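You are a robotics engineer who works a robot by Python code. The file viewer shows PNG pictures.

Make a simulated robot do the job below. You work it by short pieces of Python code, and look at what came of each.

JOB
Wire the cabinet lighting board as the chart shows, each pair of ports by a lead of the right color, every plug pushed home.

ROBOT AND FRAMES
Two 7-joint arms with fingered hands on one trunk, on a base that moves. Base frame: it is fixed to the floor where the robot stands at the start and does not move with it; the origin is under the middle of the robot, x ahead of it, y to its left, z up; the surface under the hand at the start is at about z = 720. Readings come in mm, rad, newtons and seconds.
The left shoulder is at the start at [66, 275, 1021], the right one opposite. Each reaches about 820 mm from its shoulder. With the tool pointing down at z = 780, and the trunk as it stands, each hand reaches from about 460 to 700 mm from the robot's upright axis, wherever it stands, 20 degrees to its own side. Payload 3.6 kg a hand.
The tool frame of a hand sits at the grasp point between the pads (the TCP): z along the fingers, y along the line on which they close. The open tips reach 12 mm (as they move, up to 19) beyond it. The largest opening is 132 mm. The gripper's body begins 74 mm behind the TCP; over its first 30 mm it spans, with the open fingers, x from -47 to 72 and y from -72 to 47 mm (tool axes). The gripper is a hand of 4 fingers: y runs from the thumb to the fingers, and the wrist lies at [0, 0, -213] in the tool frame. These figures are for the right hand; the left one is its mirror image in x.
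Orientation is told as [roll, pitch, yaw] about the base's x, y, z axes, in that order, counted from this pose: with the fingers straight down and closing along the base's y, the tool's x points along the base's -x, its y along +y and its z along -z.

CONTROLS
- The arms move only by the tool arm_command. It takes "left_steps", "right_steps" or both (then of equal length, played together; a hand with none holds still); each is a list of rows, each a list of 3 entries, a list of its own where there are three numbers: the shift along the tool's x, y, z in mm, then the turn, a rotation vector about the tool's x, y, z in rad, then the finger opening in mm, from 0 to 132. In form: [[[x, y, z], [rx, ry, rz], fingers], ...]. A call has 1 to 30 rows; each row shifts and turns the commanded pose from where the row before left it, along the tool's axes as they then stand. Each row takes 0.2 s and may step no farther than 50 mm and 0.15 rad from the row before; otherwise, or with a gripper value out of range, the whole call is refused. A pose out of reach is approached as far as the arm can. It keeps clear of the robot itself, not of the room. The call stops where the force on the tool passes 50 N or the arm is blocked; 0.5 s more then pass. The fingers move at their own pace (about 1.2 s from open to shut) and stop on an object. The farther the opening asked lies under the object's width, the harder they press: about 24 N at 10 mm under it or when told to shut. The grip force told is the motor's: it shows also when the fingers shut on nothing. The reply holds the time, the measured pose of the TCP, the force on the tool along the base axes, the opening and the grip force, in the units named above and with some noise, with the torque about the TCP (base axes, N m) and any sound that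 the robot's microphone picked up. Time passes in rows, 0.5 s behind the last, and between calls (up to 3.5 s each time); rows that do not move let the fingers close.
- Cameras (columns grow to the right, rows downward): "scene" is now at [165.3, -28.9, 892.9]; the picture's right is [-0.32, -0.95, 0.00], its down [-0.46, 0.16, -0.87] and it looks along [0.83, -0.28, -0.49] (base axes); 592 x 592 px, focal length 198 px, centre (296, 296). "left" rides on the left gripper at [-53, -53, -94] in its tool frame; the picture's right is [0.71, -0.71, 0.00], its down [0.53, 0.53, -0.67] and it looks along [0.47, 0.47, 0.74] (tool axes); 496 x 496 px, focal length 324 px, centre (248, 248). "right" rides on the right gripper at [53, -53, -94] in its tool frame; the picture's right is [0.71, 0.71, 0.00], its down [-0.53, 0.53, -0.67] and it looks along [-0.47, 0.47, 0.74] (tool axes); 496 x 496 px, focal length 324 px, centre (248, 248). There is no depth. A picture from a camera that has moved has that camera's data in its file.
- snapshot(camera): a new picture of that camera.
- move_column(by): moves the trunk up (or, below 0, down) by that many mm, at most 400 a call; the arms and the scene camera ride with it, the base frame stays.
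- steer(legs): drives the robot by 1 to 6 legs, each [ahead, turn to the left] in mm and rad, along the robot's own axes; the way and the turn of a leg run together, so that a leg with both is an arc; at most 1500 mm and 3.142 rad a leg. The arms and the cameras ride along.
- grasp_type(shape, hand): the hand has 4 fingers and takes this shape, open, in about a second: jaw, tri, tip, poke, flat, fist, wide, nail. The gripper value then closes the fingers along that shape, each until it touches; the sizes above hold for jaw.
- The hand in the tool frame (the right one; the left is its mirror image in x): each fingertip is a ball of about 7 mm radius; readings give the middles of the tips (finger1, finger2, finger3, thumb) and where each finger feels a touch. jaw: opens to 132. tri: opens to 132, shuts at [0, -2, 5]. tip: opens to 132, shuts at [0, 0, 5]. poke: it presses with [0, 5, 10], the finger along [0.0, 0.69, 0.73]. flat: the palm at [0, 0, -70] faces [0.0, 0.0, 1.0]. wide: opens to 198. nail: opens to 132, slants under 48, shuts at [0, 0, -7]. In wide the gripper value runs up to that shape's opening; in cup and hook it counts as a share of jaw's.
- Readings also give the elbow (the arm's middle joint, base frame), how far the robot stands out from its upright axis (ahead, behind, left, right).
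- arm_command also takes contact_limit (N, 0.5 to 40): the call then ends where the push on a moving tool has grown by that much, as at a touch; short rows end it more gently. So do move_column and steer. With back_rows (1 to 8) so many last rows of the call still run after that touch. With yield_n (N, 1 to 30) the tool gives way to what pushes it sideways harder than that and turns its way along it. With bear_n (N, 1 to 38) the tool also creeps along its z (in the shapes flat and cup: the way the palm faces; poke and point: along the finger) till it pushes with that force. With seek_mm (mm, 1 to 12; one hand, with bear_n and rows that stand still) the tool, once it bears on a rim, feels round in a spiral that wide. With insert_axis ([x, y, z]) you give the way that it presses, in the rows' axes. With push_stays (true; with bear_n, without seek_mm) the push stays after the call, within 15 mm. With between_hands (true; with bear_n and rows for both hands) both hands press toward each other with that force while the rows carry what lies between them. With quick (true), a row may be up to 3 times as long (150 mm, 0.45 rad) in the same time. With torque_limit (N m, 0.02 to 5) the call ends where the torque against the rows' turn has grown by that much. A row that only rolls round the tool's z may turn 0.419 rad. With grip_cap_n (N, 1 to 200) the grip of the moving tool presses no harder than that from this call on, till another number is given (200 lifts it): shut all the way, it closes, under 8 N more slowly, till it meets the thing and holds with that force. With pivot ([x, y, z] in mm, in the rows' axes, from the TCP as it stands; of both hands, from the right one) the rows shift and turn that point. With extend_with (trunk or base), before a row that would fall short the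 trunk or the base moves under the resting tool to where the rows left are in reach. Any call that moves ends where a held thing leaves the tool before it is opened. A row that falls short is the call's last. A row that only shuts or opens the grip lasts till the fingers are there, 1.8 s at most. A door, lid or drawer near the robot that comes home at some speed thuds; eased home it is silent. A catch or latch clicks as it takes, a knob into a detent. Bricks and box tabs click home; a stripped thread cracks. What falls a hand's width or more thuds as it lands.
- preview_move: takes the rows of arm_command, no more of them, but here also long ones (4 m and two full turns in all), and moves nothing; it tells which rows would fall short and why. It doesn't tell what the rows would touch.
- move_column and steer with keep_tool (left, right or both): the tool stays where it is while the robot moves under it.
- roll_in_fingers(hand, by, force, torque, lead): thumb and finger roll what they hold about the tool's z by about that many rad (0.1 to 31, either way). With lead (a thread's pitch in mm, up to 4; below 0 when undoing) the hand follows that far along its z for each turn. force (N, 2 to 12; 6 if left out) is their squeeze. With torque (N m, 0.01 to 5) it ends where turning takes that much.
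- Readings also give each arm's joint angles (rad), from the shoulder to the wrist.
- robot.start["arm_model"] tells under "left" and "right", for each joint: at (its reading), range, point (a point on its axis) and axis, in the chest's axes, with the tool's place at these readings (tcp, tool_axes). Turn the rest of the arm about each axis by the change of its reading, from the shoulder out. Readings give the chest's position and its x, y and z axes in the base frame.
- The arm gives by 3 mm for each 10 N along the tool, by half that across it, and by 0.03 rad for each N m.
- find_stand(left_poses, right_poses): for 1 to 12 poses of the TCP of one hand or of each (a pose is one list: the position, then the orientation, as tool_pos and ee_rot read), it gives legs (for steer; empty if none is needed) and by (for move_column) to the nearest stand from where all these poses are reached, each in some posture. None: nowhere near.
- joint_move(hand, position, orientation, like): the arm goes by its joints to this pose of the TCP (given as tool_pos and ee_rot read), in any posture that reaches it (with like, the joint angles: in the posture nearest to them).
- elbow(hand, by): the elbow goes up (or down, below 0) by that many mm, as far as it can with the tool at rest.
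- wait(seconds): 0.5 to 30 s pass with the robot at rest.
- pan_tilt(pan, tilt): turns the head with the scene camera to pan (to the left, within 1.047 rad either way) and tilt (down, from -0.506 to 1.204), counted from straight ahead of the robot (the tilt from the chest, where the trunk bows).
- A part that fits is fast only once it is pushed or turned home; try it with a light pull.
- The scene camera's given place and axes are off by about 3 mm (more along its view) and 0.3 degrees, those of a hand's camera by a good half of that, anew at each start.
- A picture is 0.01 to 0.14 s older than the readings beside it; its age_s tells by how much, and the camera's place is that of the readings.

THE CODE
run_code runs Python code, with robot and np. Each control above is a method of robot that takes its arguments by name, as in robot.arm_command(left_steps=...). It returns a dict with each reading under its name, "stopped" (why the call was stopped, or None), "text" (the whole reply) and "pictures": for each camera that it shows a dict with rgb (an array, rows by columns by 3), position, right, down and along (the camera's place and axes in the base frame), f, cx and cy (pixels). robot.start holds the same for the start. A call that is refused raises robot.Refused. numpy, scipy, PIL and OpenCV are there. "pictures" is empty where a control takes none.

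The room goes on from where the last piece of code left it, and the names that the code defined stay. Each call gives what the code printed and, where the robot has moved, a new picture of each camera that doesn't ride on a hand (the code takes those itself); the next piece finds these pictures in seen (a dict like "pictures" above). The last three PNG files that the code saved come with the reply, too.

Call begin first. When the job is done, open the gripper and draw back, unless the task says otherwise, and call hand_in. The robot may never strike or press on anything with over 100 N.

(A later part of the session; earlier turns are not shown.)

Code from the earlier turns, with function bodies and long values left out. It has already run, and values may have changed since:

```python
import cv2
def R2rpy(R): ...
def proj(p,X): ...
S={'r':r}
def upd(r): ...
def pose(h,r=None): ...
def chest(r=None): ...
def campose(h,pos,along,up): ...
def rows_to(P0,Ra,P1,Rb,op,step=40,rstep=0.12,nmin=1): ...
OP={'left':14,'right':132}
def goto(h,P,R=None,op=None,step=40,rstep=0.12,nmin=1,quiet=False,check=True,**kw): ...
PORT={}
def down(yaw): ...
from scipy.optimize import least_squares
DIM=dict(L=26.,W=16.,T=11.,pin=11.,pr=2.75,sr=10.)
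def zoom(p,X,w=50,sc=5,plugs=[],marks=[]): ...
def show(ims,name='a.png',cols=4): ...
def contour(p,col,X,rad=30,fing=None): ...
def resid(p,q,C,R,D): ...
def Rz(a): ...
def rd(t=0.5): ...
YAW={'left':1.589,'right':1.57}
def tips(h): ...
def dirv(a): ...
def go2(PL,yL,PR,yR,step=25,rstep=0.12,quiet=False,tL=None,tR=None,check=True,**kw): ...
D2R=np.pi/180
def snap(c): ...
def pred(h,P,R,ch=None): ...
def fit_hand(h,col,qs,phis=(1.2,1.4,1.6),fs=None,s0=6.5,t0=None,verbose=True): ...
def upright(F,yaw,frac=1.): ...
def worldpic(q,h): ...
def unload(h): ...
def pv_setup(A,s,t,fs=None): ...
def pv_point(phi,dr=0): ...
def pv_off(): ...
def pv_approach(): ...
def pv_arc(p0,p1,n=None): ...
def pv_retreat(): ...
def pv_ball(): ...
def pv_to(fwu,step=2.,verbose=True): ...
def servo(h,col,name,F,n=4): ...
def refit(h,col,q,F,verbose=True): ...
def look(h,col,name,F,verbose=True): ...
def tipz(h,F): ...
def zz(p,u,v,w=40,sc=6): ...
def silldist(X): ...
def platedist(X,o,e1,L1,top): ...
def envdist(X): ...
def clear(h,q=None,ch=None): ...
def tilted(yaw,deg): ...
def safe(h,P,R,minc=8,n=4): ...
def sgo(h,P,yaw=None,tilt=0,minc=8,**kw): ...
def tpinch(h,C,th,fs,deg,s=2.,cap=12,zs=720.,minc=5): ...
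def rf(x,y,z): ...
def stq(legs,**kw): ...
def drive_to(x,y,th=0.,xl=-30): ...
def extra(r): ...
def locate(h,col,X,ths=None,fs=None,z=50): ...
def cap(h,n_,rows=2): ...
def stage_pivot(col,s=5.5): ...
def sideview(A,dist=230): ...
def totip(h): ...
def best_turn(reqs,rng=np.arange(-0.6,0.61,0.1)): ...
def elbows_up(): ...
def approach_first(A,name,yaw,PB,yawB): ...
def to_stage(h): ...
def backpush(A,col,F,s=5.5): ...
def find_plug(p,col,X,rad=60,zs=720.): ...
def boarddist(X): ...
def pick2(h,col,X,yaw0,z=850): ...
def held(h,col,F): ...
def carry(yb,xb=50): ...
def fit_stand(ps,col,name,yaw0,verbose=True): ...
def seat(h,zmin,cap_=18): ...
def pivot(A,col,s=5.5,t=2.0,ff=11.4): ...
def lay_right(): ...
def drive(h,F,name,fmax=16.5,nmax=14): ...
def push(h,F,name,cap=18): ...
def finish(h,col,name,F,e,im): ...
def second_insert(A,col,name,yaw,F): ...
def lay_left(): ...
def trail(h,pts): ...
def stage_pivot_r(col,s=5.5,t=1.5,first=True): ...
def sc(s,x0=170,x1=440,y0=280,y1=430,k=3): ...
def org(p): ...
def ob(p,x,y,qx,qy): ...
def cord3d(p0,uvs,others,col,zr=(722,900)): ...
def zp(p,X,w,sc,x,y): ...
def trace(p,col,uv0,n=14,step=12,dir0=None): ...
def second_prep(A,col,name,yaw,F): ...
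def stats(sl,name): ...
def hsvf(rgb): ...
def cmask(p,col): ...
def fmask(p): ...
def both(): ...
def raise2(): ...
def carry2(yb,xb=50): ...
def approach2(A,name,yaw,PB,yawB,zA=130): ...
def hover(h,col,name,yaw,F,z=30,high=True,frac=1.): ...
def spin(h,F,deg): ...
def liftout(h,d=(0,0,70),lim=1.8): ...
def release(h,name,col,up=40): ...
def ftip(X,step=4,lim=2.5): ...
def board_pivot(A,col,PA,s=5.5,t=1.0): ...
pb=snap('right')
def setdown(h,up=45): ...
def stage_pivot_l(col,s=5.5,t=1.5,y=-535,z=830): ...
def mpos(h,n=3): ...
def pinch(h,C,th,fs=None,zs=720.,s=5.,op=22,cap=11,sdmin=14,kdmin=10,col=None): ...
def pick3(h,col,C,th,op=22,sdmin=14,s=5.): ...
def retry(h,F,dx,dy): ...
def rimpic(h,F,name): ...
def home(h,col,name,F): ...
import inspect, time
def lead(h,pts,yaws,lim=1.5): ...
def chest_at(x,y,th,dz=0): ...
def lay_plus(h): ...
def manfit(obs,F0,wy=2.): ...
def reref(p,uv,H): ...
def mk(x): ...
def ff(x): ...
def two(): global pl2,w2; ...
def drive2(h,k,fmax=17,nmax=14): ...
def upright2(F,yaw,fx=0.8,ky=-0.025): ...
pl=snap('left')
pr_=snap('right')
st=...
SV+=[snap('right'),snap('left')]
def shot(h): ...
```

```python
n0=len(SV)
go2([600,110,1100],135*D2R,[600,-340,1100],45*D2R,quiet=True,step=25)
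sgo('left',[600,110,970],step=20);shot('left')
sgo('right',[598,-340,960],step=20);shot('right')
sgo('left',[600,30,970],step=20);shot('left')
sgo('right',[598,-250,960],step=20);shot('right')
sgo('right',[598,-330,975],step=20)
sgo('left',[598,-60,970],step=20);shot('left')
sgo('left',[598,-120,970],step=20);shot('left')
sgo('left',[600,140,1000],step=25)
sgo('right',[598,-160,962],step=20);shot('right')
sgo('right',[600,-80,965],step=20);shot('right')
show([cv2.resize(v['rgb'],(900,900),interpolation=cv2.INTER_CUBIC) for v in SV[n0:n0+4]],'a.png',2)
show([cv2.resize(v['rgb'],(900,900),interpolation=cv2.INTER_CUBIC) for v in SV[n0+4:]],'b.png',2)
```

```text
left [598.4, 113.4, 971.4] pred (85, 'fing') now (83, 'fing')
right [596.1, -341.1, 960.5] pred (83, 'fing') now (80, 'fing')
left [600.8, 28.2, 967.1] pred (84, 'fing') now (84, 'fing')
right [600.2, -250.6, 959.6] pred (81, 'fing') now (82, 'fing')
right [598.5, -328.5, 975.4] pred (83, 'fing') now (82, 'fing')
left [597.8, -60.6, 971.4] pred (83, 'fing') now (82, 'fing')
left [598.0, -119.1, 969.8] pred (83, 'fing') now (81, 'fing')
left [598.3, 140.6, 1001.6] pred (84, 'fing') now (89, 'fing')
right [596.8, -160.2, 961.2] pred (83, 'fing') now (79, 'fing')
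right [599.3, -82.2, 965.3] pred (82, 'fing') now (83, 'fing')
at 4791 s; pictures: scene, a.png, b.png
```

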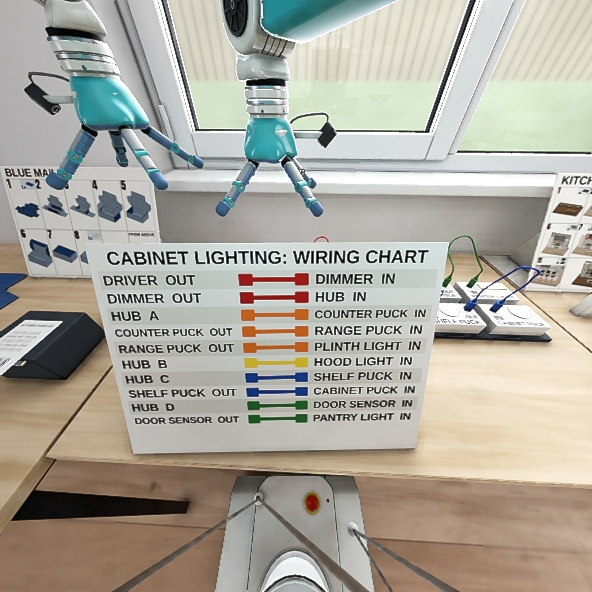

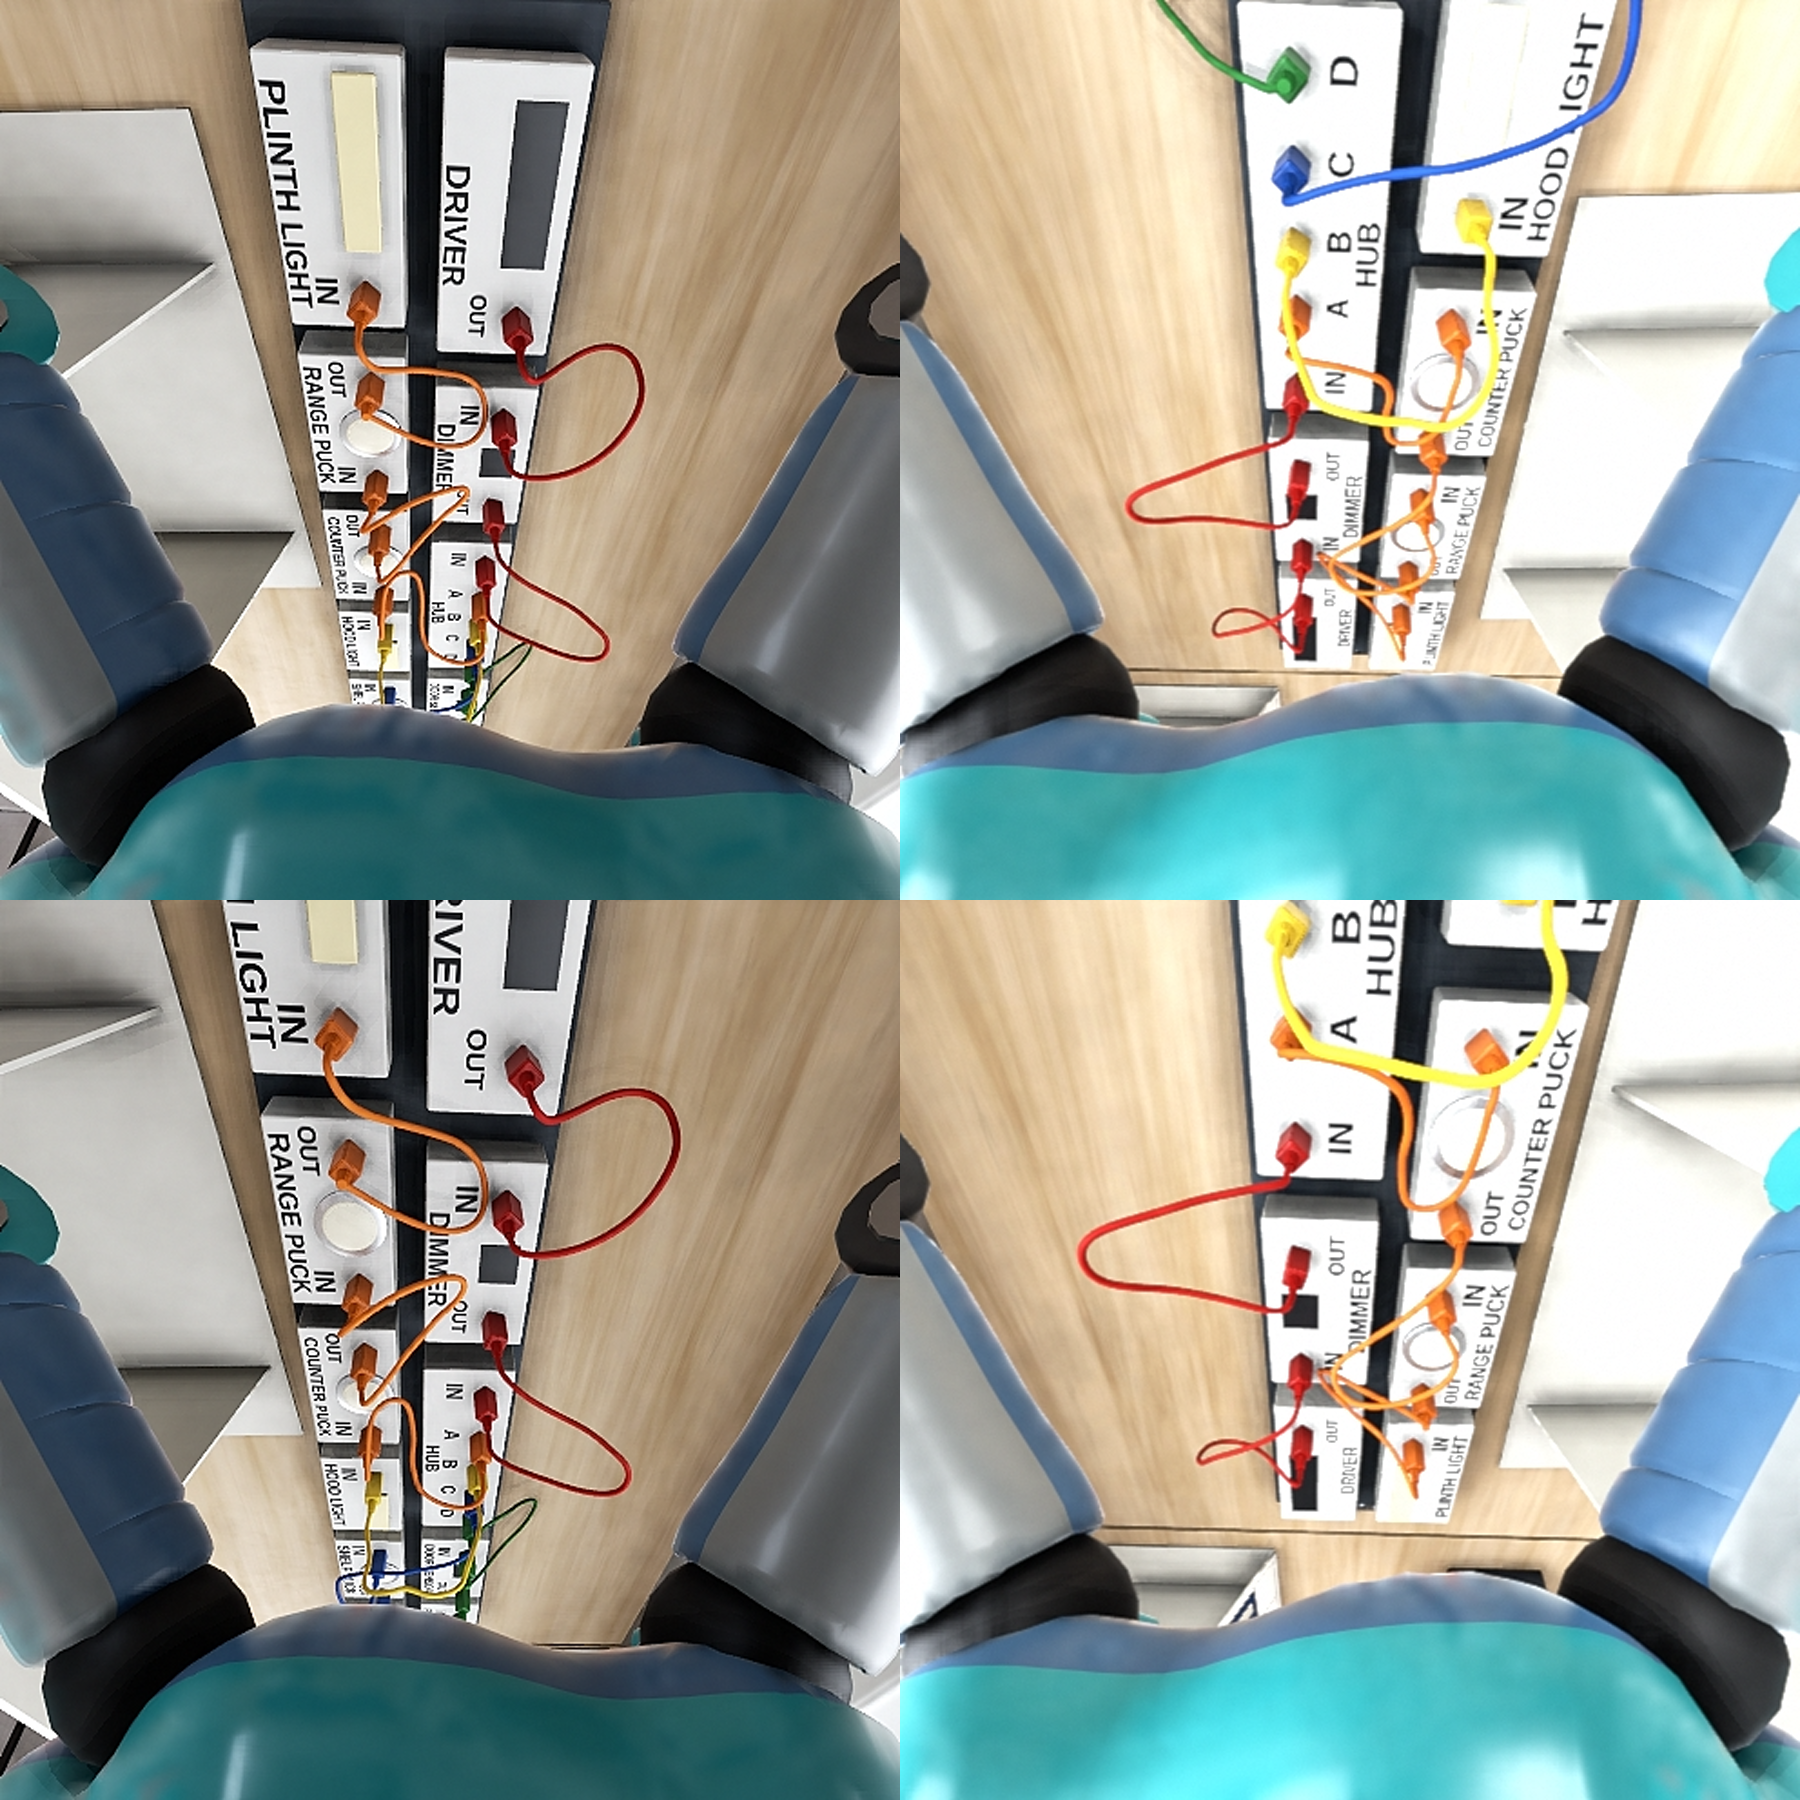

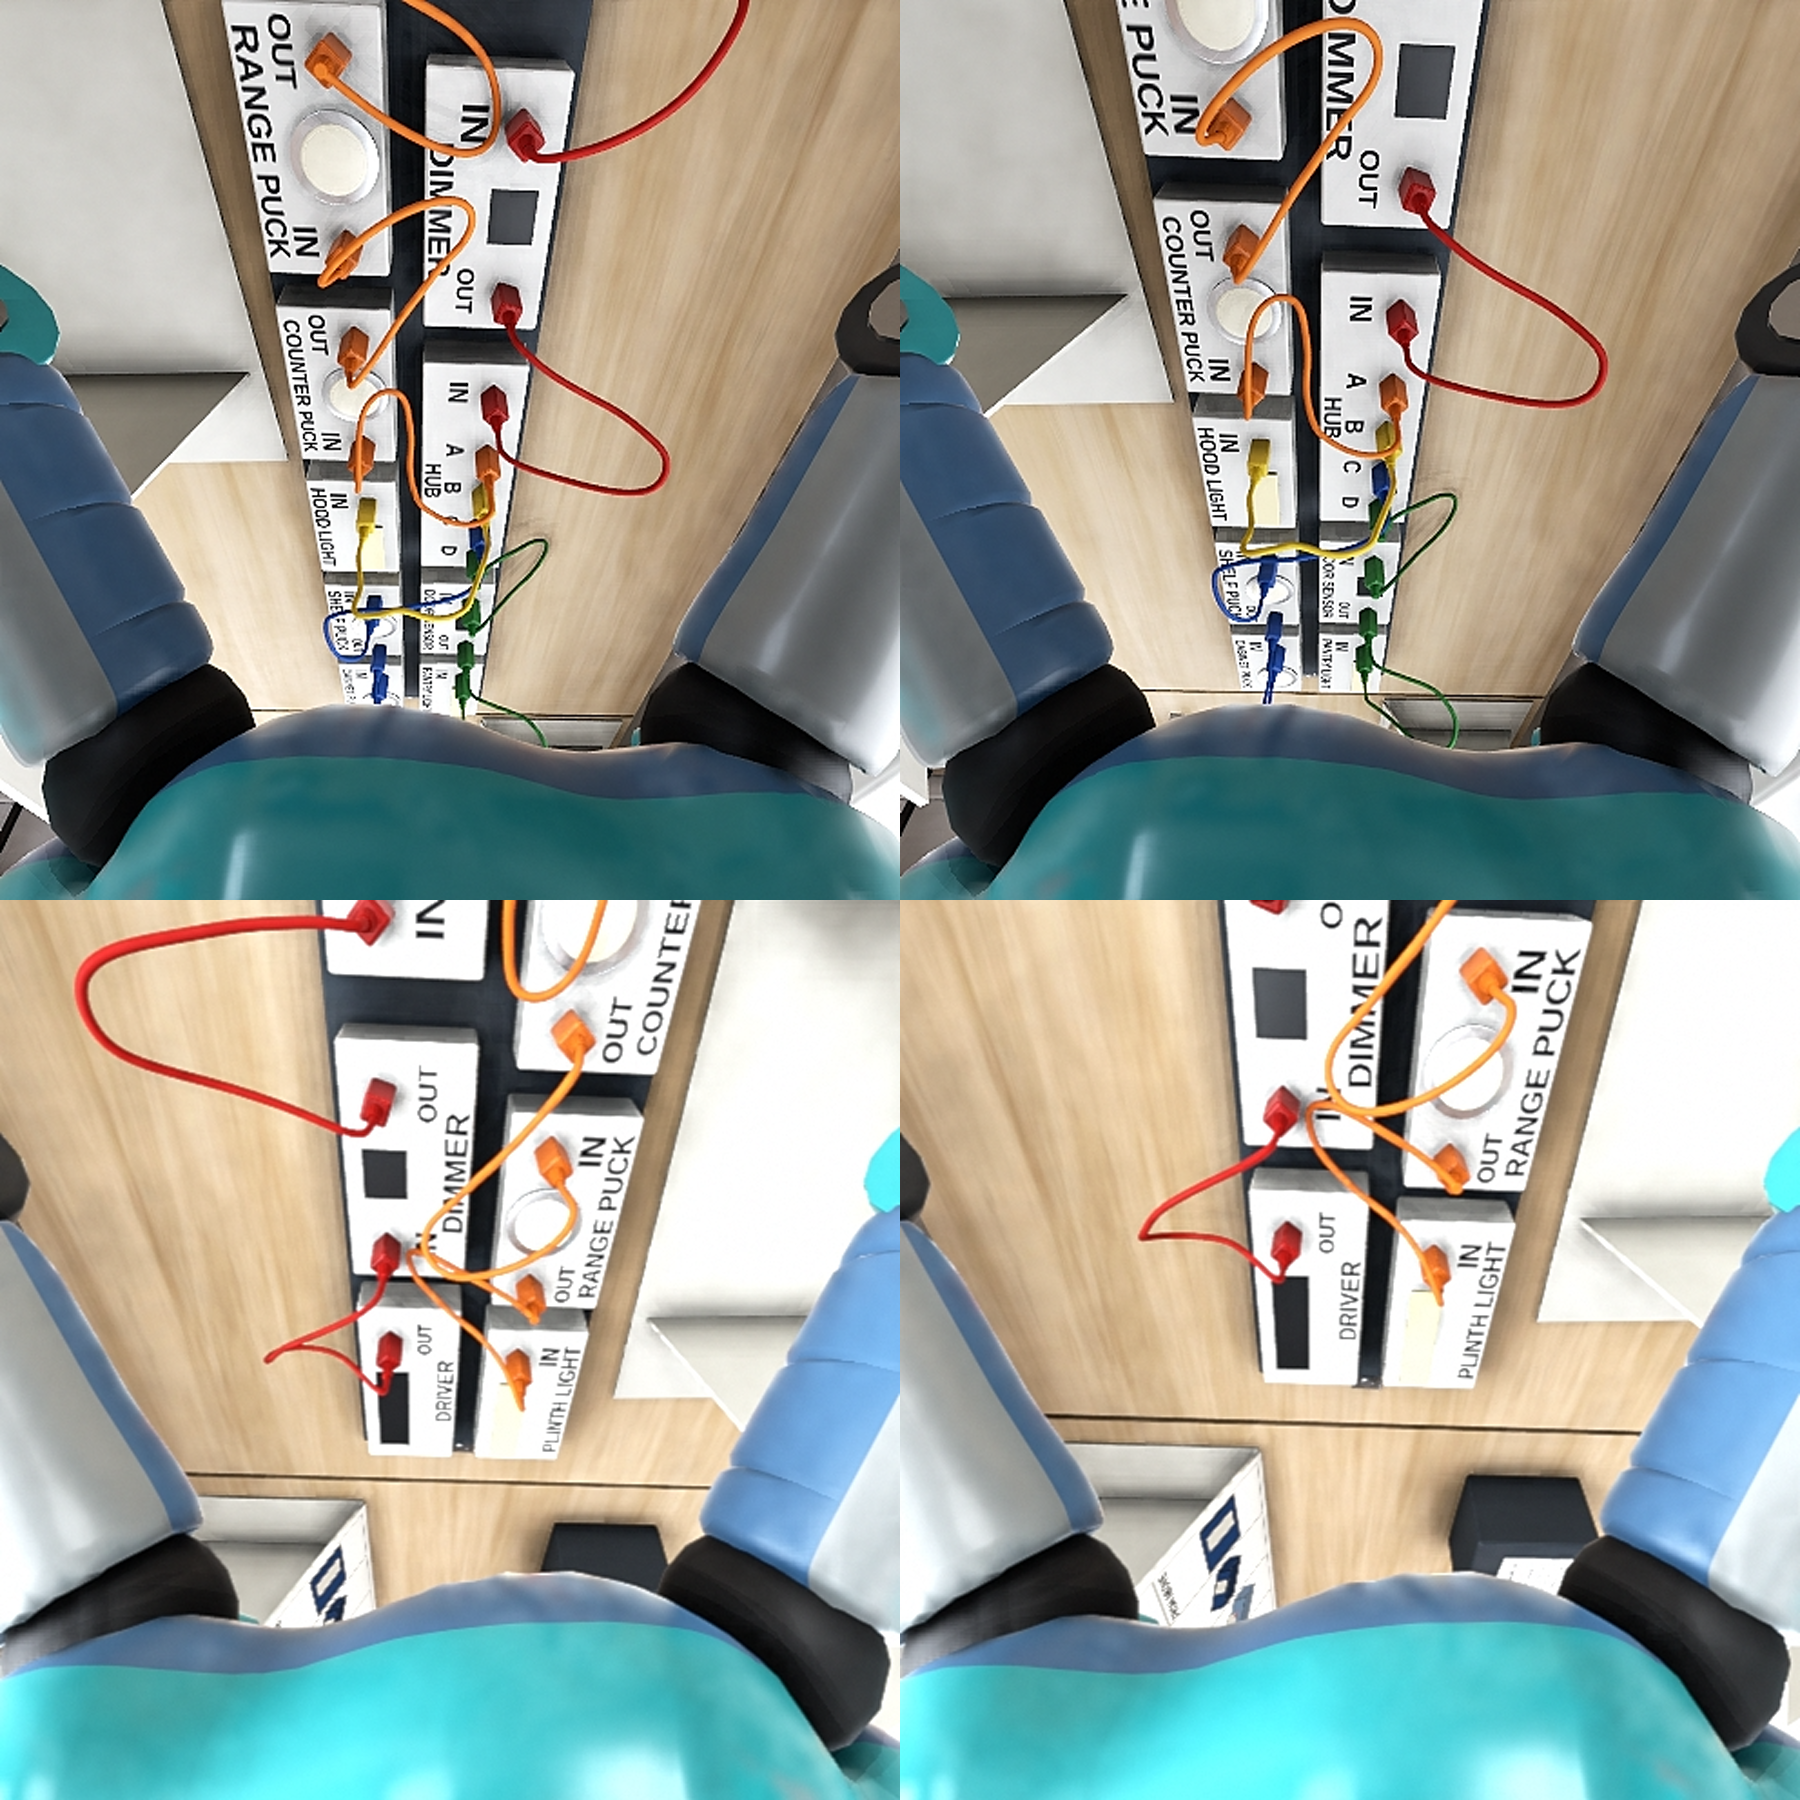

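```python
COL=dict(driverOUT='red',dimIN='red',dimOUT='red',hubIN='red',hubA='orange',counterIN='orange',counterOUT='orange',rangeIN='orange',rangeOUT='orange',plinthIN='orange',hubB='yellow',hoodIN='yellow',hubC='blue',shelfIN='blue',shelfOUT='blue',cabIN='blue',hubD='green',doorIN='green',doorOUT='green',pantryIN='green')
D0=dict(DIM,pin=0.1)
def smodel(n,x):
    R=Rz(x[3])@np.array([[0,0,1],[0,1,0],[-1,0,0.]]);return PORT[n]+[x[0],x[1],12.5+x[2]],R
OBS={}
for n in COL:
    L=[]
    for k,p in enumerate(SV):
        X=PORT[n]+[0,0,15];v=X-p['position'];u,vv=proj(p,X)
        if v@p['along']>0 and 22<vv<345 and 100<u<400 and np.linalg.norm(v)<430:
            pts=contour(p,COL[n],X,19)
            if len(pts)>20: L.append((k,pts))
    OBS[n]=L
SH=np.zeros((len(SV),2));XS={}
def pk(k): return dict(SV[k],position=SV[k]['position']+np.r_[SH[k],0])
t0=time.time()
for it in range(3):
    for n in COL:
        best=None
        for x in ([np.array([0,0,0,y]) for y in (0,0.8)] if it==0 else [XS[n]]):
            for scl,gate in ([(2,5),(0.8,2.5)] if it==0 else [(0.6,2)]):
                PP=[(k,pts[np.abs(resid(pk(k),pts,*smodel(n,x),D0))<gate]) for k,pts in OBS[n]]
                x=least_squares(lambda x:np.concatenate([resid(pk(k),q_,*smodel(n,x),D0) for k,q_ in PP if len(q_)]),x,loss='cauchy',f_scale=scl,x_scale=[1,1,1,.1],max_nfev=12).x
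            s_=sum(np.exp(-resid(pk(k),pts,*smodel(n,x),D0)**2/2).sum() for k,pts in OBS[n])
            if best is None or s_>best[0]: best=(s_,x)
        XS[n]=best[1]
    for k in range(len(SV)):
        L=[(n,pts[np.abs(resid(pk(k),pts,*smodel(n,XS[n]),D0))<3]) for n in COL for kk,pts in OBS[n] if kk==k]
        SH[k]=least_squares(lambda s:np.concatenate([resid(dict(SV[k],position=SV[k]['position']+np.r_[s,0]),q_,*smodel(n,XS[n]),D0) for n,q_ in L if len(q_)]+[s*0.5]),SH[k],loss='cauchy',f_scale=0.8,max_nfev=10).x
print(time.time()-t0,SH.round(1).tolist())
for n in COL: print(f'{n:11s} views {"".join(SV[k]["h"][0] for k,_ in OBS[n]):10s} off {XS[n][0]:5.1f} {XS[n][1]:5.1f} gap {XS[n][2]:5.1f}')
ims=[]
for n in COL:
    for hh in ('left','right'):
        ks=[k for k,_ in OBS[n] if SV[k]['h']==hh]
        el=lambda k:abs(np.degrees(np.arctan2(SV[k]['position'][2]-762,np.linalg.norm((SV[k]['position']-PORT[n])[:2])))-50)
        k=min(ks,key=el);x=XS[n].copy();x[2]=0;im=zoom(pk(k),PORT[n]+[0,0,14],24,5,[smodel(n,x)]);cv2.putText(im,n,(4,232),0,0.6,(255,0,255),2);ims.append(im)
show(ims,'a.png',8)
```

```text
30.057092905044556 [[-0.3, 0.1], [-0.3, -0.9], [-0.0, -1.2], [0.2, 0.1], [0.6, 1.1], [-0.1, 2.0], [-0.1, -0.3], [-0.6, -0.2], [-0.7, -0.4], [0.2, -0.1], [0.3, 0.8], [0.5, 0.0], [0.1, -0.8], [-0.2, 0.7], [0.5, -0.2], [-1.5, 1.9]]
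driverOUT   views llrr       off  -1.4  -0.5 gap   1.2
dimIN       views llrlrr     off  -1.8  -0.8 gap   1.4
dimOUT      views rlrllr     off  -1.1  -1.3 gap   2.0
hubIN       views lrrlrll    off  -1.3  -1.0 gap   1.9
hubA        views lrlrrrll   off  -1.5  -1.7 gap   1.5
counterIN   views llrrrll    off  -1.5  -1.3 gap   0.5
counterOUT  views lrlrllr    off  -1.3  -1.7 gap   0.9
rangeIN     views lrlrllrr   off  -3.0  -0.6 gap  -0.1
rangeOUT    views llrlrr     off  -1.1  -0.6 gap   0.1
plinthIN    views llrr       off  -1.1  -0.9 gap   1.4
hubB        views llrlrrll   off  -0.6  -1.5 gap   1.8
hoodIN      views llrlrrl    off  -1.1  -1.6 gap   2.1
hubC        views rllrlrrl   off  -1.1  -1.5 gap   1.4
shelfIN     views rlrllrr    off  -2.3  -1.0 gap   2.3
shelfOUT    views rlrlr      off  -0.9  -1.2 gap   2.2
cabIN       views rlr        off  -2.0   0.2 gap   0.6
hubD        views lrllrlrr   off  -0.5  -1.0 gap   0.6
doorIN      views rlrllrr    off  -0.4  -1.0 gap   3.7
doorOUT     views rlrlr      off  -1.8  -0.5 gap   3.1
pantryIN    views rlr        off  -2.0  -0.6 gap   1.3
at 4791 s; pictures: a.png
```

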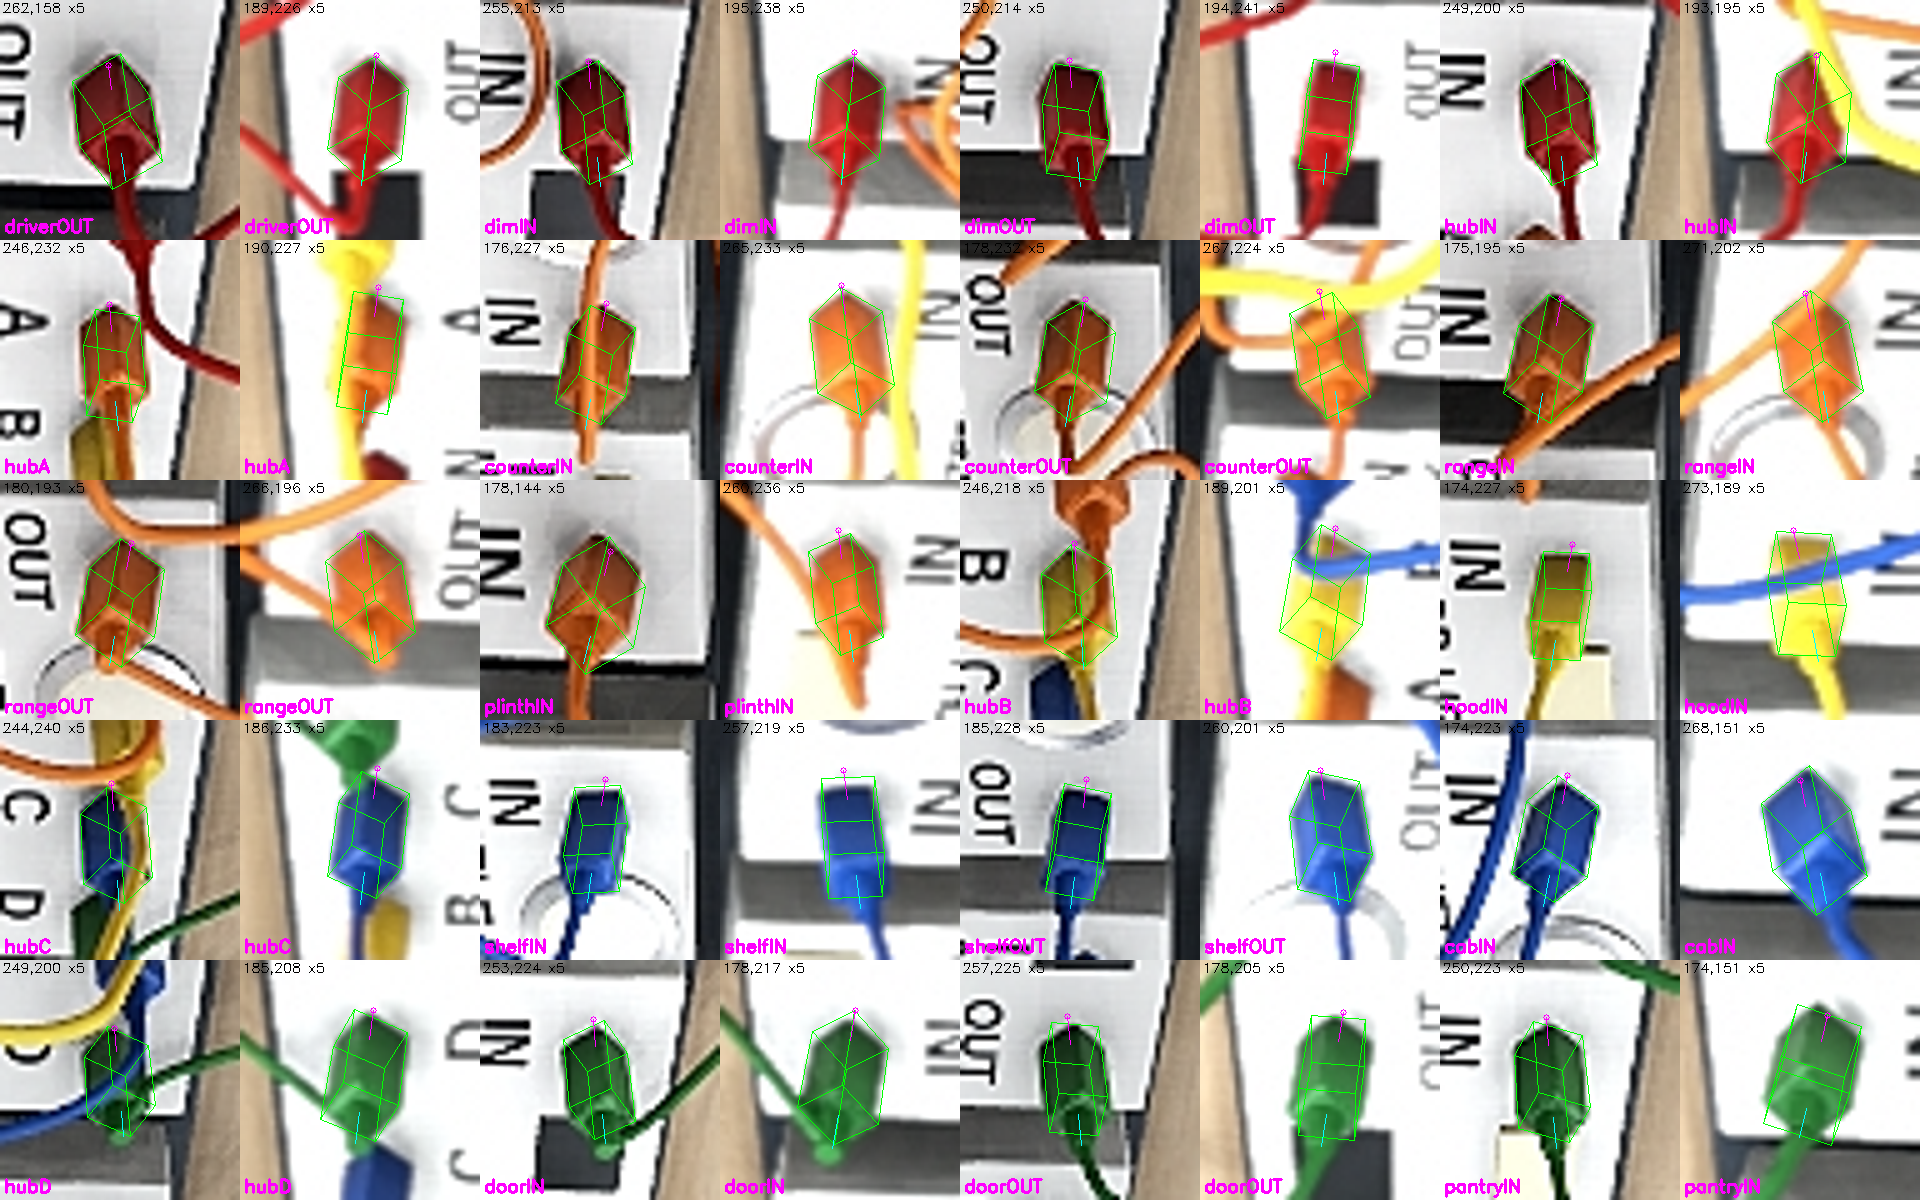

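```python
sgo('right',[590,-200,1120],step=25);sgo('left',[590,120,1130],step=25)
go2(rf(450,200,1170),135*D2R,rf(450,-200,1170),45*D2R,quiet=True,step=25);elbows_up()
drive_to(-90,-440)
sgo('left',[250,-150,1200],100*D2R,step=25)
for h in ('right',):
  for pos in ([300,-470,803],[300,-520,803]):
    P,R=campose(h,np.array(pos,float),[1,0,-0.2],(0,0,-1));print(P.round(0),np.degrees(R2rpy(R)).round(0),pred(h,P,R),[(P+R@t).round(0) for t in tips(h)])
print(np.degrees(YAW['right']),pose('right')[0],chest()[0])
```

```text
right [592.6, -199.3, 1120.0] pred (89, 'fing') now (165, 'fing')
left [590.2, 117.8, 1131.8] pred (103, 'fing') now (176, 'fing')
elbows [347.1, 314.3, 1321.5] [346.3, -567.4, 1324.0]
base [ -87.8  -460.7     0.01]
left [248.6, -149.8, 1198.6] pred (196, 'fing') now (235, 'fing')
[ 416. -470.  772.] [ 28. -25. -51.] ((110, 'fing'), 73.6, 1.26) [array([ 347., -397.,  742.]), array([ 464., -397.,  830.]), array([ 465., -544.,  831.]), array([ 346., -543.,  743.])]
[ 416. -520.  772.] [ 28. -25. -51.] ((156, 'fing'), 64.5, 1.4) [array([ 347., -447.,  742.]), array([ 464., -447.,  830.]), array([ 465., -594.,  831.]), array([ 346., -593.,  743.])]
45.687549354157 [ 360.3 -659.5 1169.7] [ -84.5 -460.1 1214.6]
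at 4814 s; pictures: scene
```

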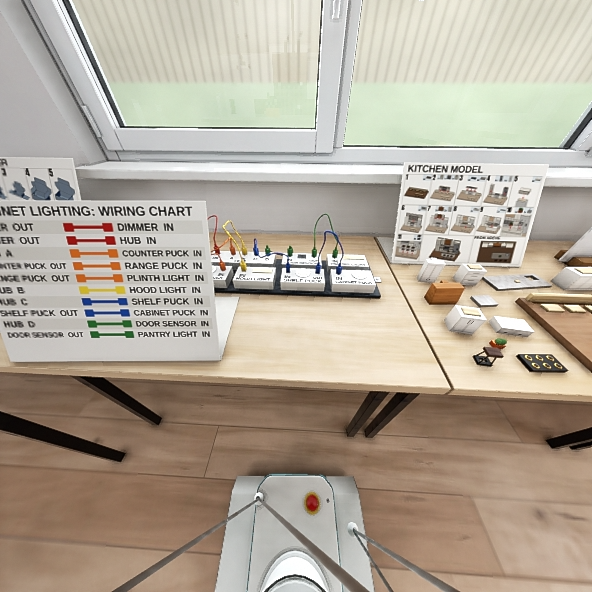

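```python
az=38*D2R;Pv,Rv=campose('right',np.array([310,-615,803.]),[np.cos(az),np.sin(az),-0.19],(0,0,-1))
print(Pv.round(0),np.degrees(R2rpy(Rv)).round(0),pred('right',Pv,Rv),[(Pv+Rv@t).round(0) for t in tips('right')])
sgo('right',[340,-590,1000],0,step=25)
Pa=Pv-dirv(az)*45+[0,0,110];safe('right',Pa,Rv)
P0,Ra=pose('right');print(robot.preview_move(right_steps=rows_to(P0,Ra,Pa,Rv,198,20,0.1)+rows_to(Pa,Rv,Pv-dirv(az)*45,Rv,198,20,0.1)+rows_to(Pv-dirv(az)*45,Rv,Pv,Rv,198,20,0.1))['text'])
```

```text
[ 402. -543.  774.] [ 28. -25. -13.] ((141, 'fing'), 0.0, 1.58) [array([ 302., -528.,  742.]), array([ 394., -456.,  832.]), array([ 485., -572.,  832.]), array([ 392., -644.,  744.])]
right [341.0, -588.8, 998.9] pred (187, 'fing') now (185, 'fing')
every row is in reach
right fingertips at the last pose, as now bent (base frame): [[304.0, -529.0, 744.0], [396.0, -458.0, 834.0], [486.0, -574.0, 834.0], [393.0, -647.0, 746.0]]
at 4817 s; pictures: scene
```

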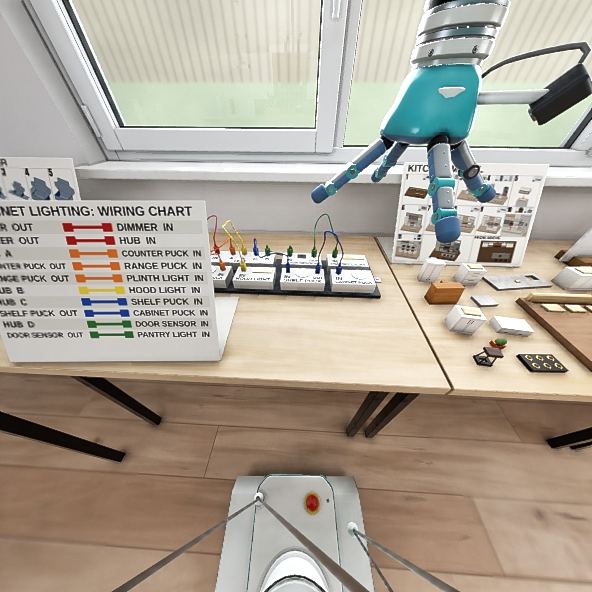

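```python
Pv2=Pv+[-12,0,0];Pb_=Pv2-np.array([45,10,0])
r=goto('right',Pb_+[0,0,110],Rv,step=20,quiet=True);YAW['right']=-13*D2R
r=goto('right',Pb_,Rv,step=10,quiet=True,contact_limit=4);assert not r['stopped']
r=goto('right',Pv2,Rv,step=8,quiet=True,contact_limit=2);rd(1)
ps=[snap('right') for i in range(5)];pa=dict(ps[0]);pa['rgb']=np.mean([p['rgb'] for p in ps],0).astype(np.uint8)
def flat(p,n,w=26,k=9):
    im=zoom(p,PORT[n]+[0,0,12],w,k)[::-1,::-1].copy();cv2.putText(im,n,(4,20),0,0.7,(255,0,255),2);return im
show([flat(pa,n) for n in ('doorIN','doorOUT','pantryIN','hubD','shelfIN','shelfOUT','cabIN','hoodIN')],'a.png',4)
show([cv2.resize(pa['rgb'][60:360][::-1,::-1],None,fx=3.5,fy=3.5,interpolation=cv2.INTER_CUBIC)],'b.png')
```

```text
at 4827 s; pictures: scene, a.png, b.png
```

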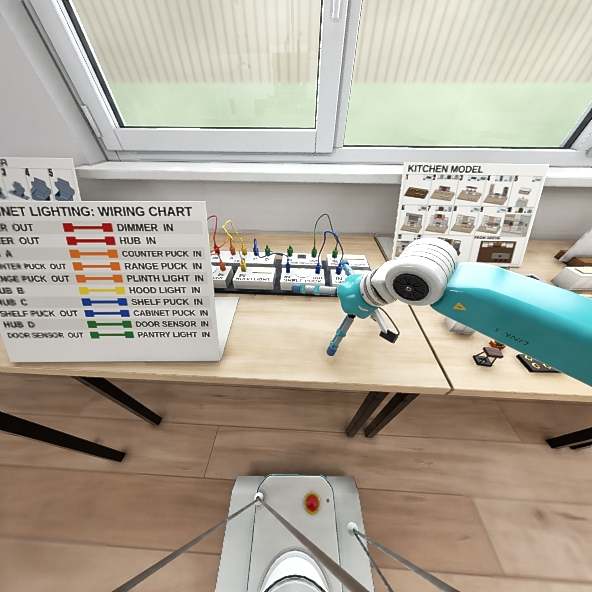

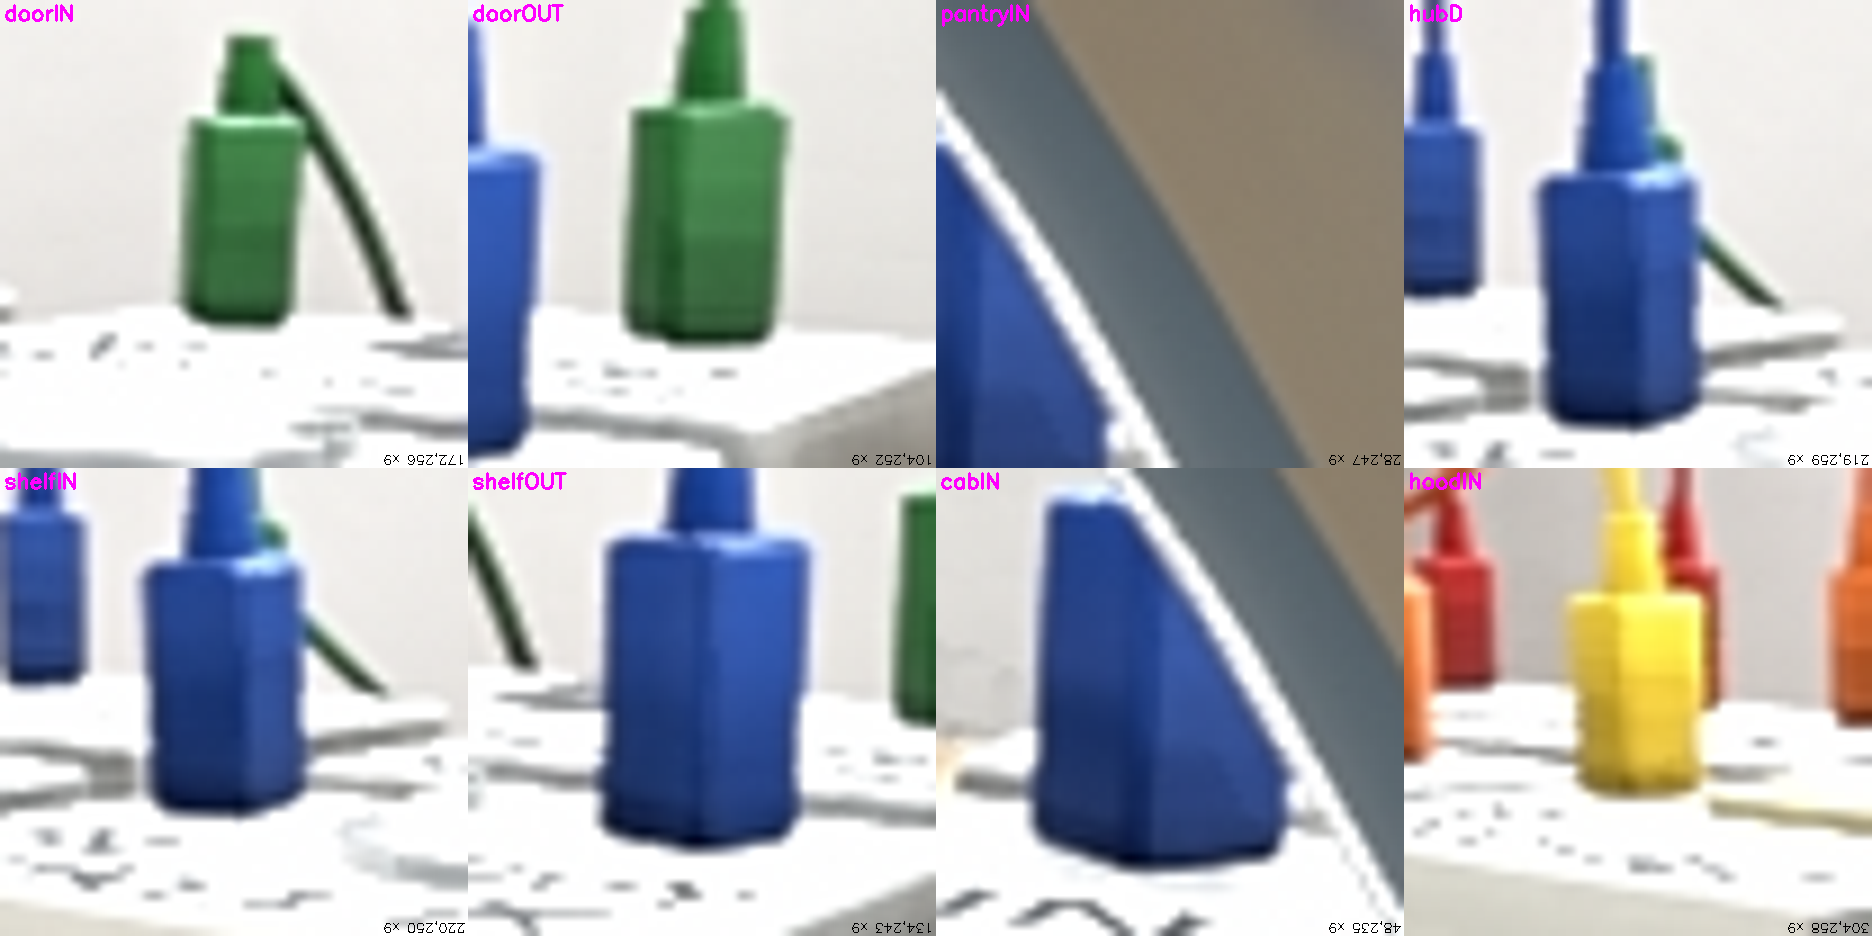

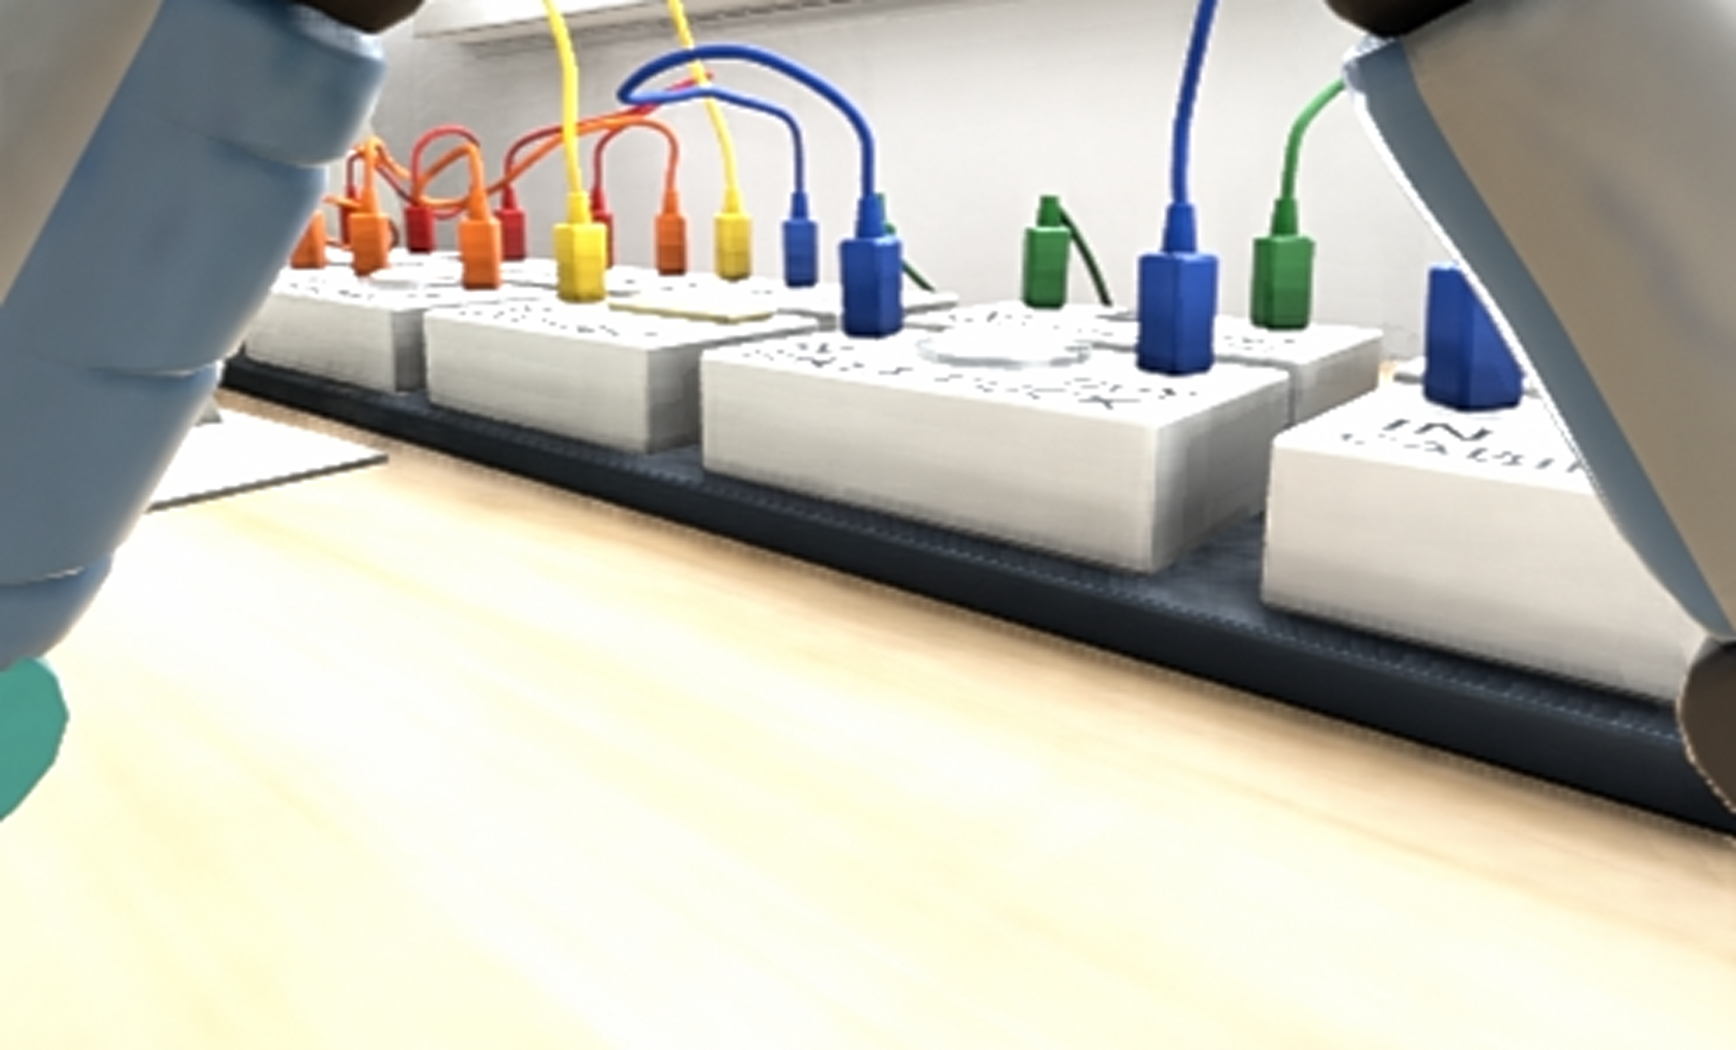

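```python
az2=25*D2R;Pw,Rw=campose('right',np.array([285,-575,803.]),[np.cos(az2),np.sin(az2),-0.19],(0,0,-1))
print(pred('right',Pw,Rw),[(Pw+Rw@t).round(0) for t in tips('right')])
r=goto('right',Pv2-[25,0,0],Rv,step=8,quiet=True,contact_limit=3)
r=goto('right',Pw,Rw,step=8,rstep=0.05,quiet=True,contact_limit=3);rd(1);YAW['right']=-26*D2R
ps=[snap('right') for i in range(5)];pb=dict(ps[0]);pb['rgb']=np.mean([p['rgb'] for p in ps],0).astype(np.uint8)
def flat2(p,n,w=22,k=7):
    x=XS[n].copy();x[2]=0;C_,R_=smodel(n,x);im=zoom(p,PORT[n]+[0,0,12],w,k,[],[C_-[0,0,12.5],C_+[0,0,12.5]])[::-1,::-1].copy();cv2.putText(im,n,(4,20),0,0.7,(255,0,255),2);return im
show([flat2(pb,n) for n in ('pantryIN','doorOUT','doorIN','hubD','hubC','hubB','cabIN','shelfOUT','shelfIN','hoodIN','hubA','counterIN')]+[flat2(pa,n) for n in ('doorIN','hubC','hubB','hubA','counterIN','counterOUT','dimOUT','dimIN','rangeIN','hubIN','driverOUT','shelfIN')],'a.png',6)
show([cv2.resize(pb['rgb'][150:360][::-1,::-1],None,fx=3.5,fy=3.5,interpolation=cv2.INTER_CUBIC)],'b.png')
```

```text
((131, 'fing'), 13.8, 1.6) [array([ 297., -488.,  742.]), array([ 403., -439.,  832.]), array([ 465., -572.,  832.]), array([ 358., -622.,  744.])]
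Traceback (most recent call last):
  File "code375", line 4, in <module>
    r=goto('right',Pw,Rw,step=8,rstep=0.05,quiet=True,contact_limit=3);rd(1);YAW['right']=-26*D2R
  File "code6", line 16, in goto
    raise RuntimeError(pr['text'])
RuntimeError: right hand would fall short: row 5 (row 5: joint 5, 7 at its end (1 is at the shoulder); short by 5.0 mm and 0.052 rad; another posture of the arm reaches the last pose; with extend_with the robot looks for a place from which the rows are in reach)
right fingertips at the last pose, as now bent (base frame): [[296.0, -488.0, 743.0], [401.0, -439.0, 833.0], [464.0, -572.0, 832.0], [356.0, -623.0, 744.0]]
at 4829 s; pictures: scene
```

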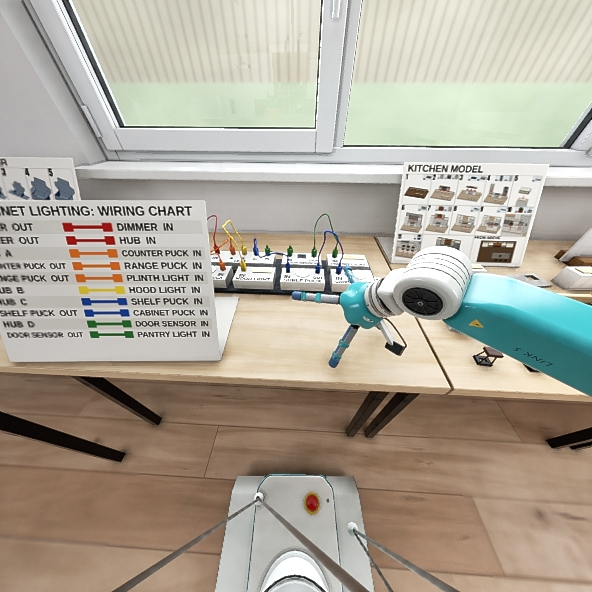

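```python
az2=33*D2R;Pw,Rw=campose('right',np.array([290,-675,803.]),[np.cos(az2),np.sin(az2),-0.19],(0,0,-1))
print(pred('right',Pw,Rw),[(Pw+Rw@t).round(0) for t in tips('right')],S['r']['right_elbow'])
r=goto('right',Pw,Rw,step=8,rstep=0.05,quiet=True,contact_limit=3);rd(1);YAW['right']=-18*D2R
ps=[snap('right') for i in range(5)];pb=dict(ps[0]);pb['rgb']=np.mean([p['rgb'] for p in ps],0).astype(np.uint8)
def flat2(p,n,w=22,k=7):
    x=XS[n].copy();x[2]=0;C_,R_=smodel(n,x);im=zoom(p,PORT[n]+[0,0,12],w,k,[],[C_-[0,0,12.5],C_+[0,0,12.5]])[::-1,::-1].copy();cv2.putText(im,n,(4,20),0,0.7,(255,0,255),2);return im
show([flat2(pb,n) for n in ('pantryIN','doorOUT','doorIN','hubD','hubC','hubB','cabIN','shelfOUT','shelfIN','hoodIN','hubA','counterIN')]+[flat2(pa,n) for n in ('doorIN','hubC','hubB','hubA','counterIN','counterOUT','dimOUT','dimIN','rangeIN','hubIN','driverOUT','shelfIN')],'a.png',6)
show([cv2.resize(pb['rgb'][150:360][::-1,::-1],None,fx=3.5,fy=3.5,interpolation=cv2.INTER_CUBIC)],'b.png')
```

```text
((206, 'fing'), 0.0, 1.71) [array([ 290., -588.,  742.]), array([ 388., -524.,  832.]), array([ 468., -647.,  832.]), array([ 369., -711.,  744.])] [72.5, -841.8, 949.7]
at 4833 s; pictures: scene, a.png, b.png
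```

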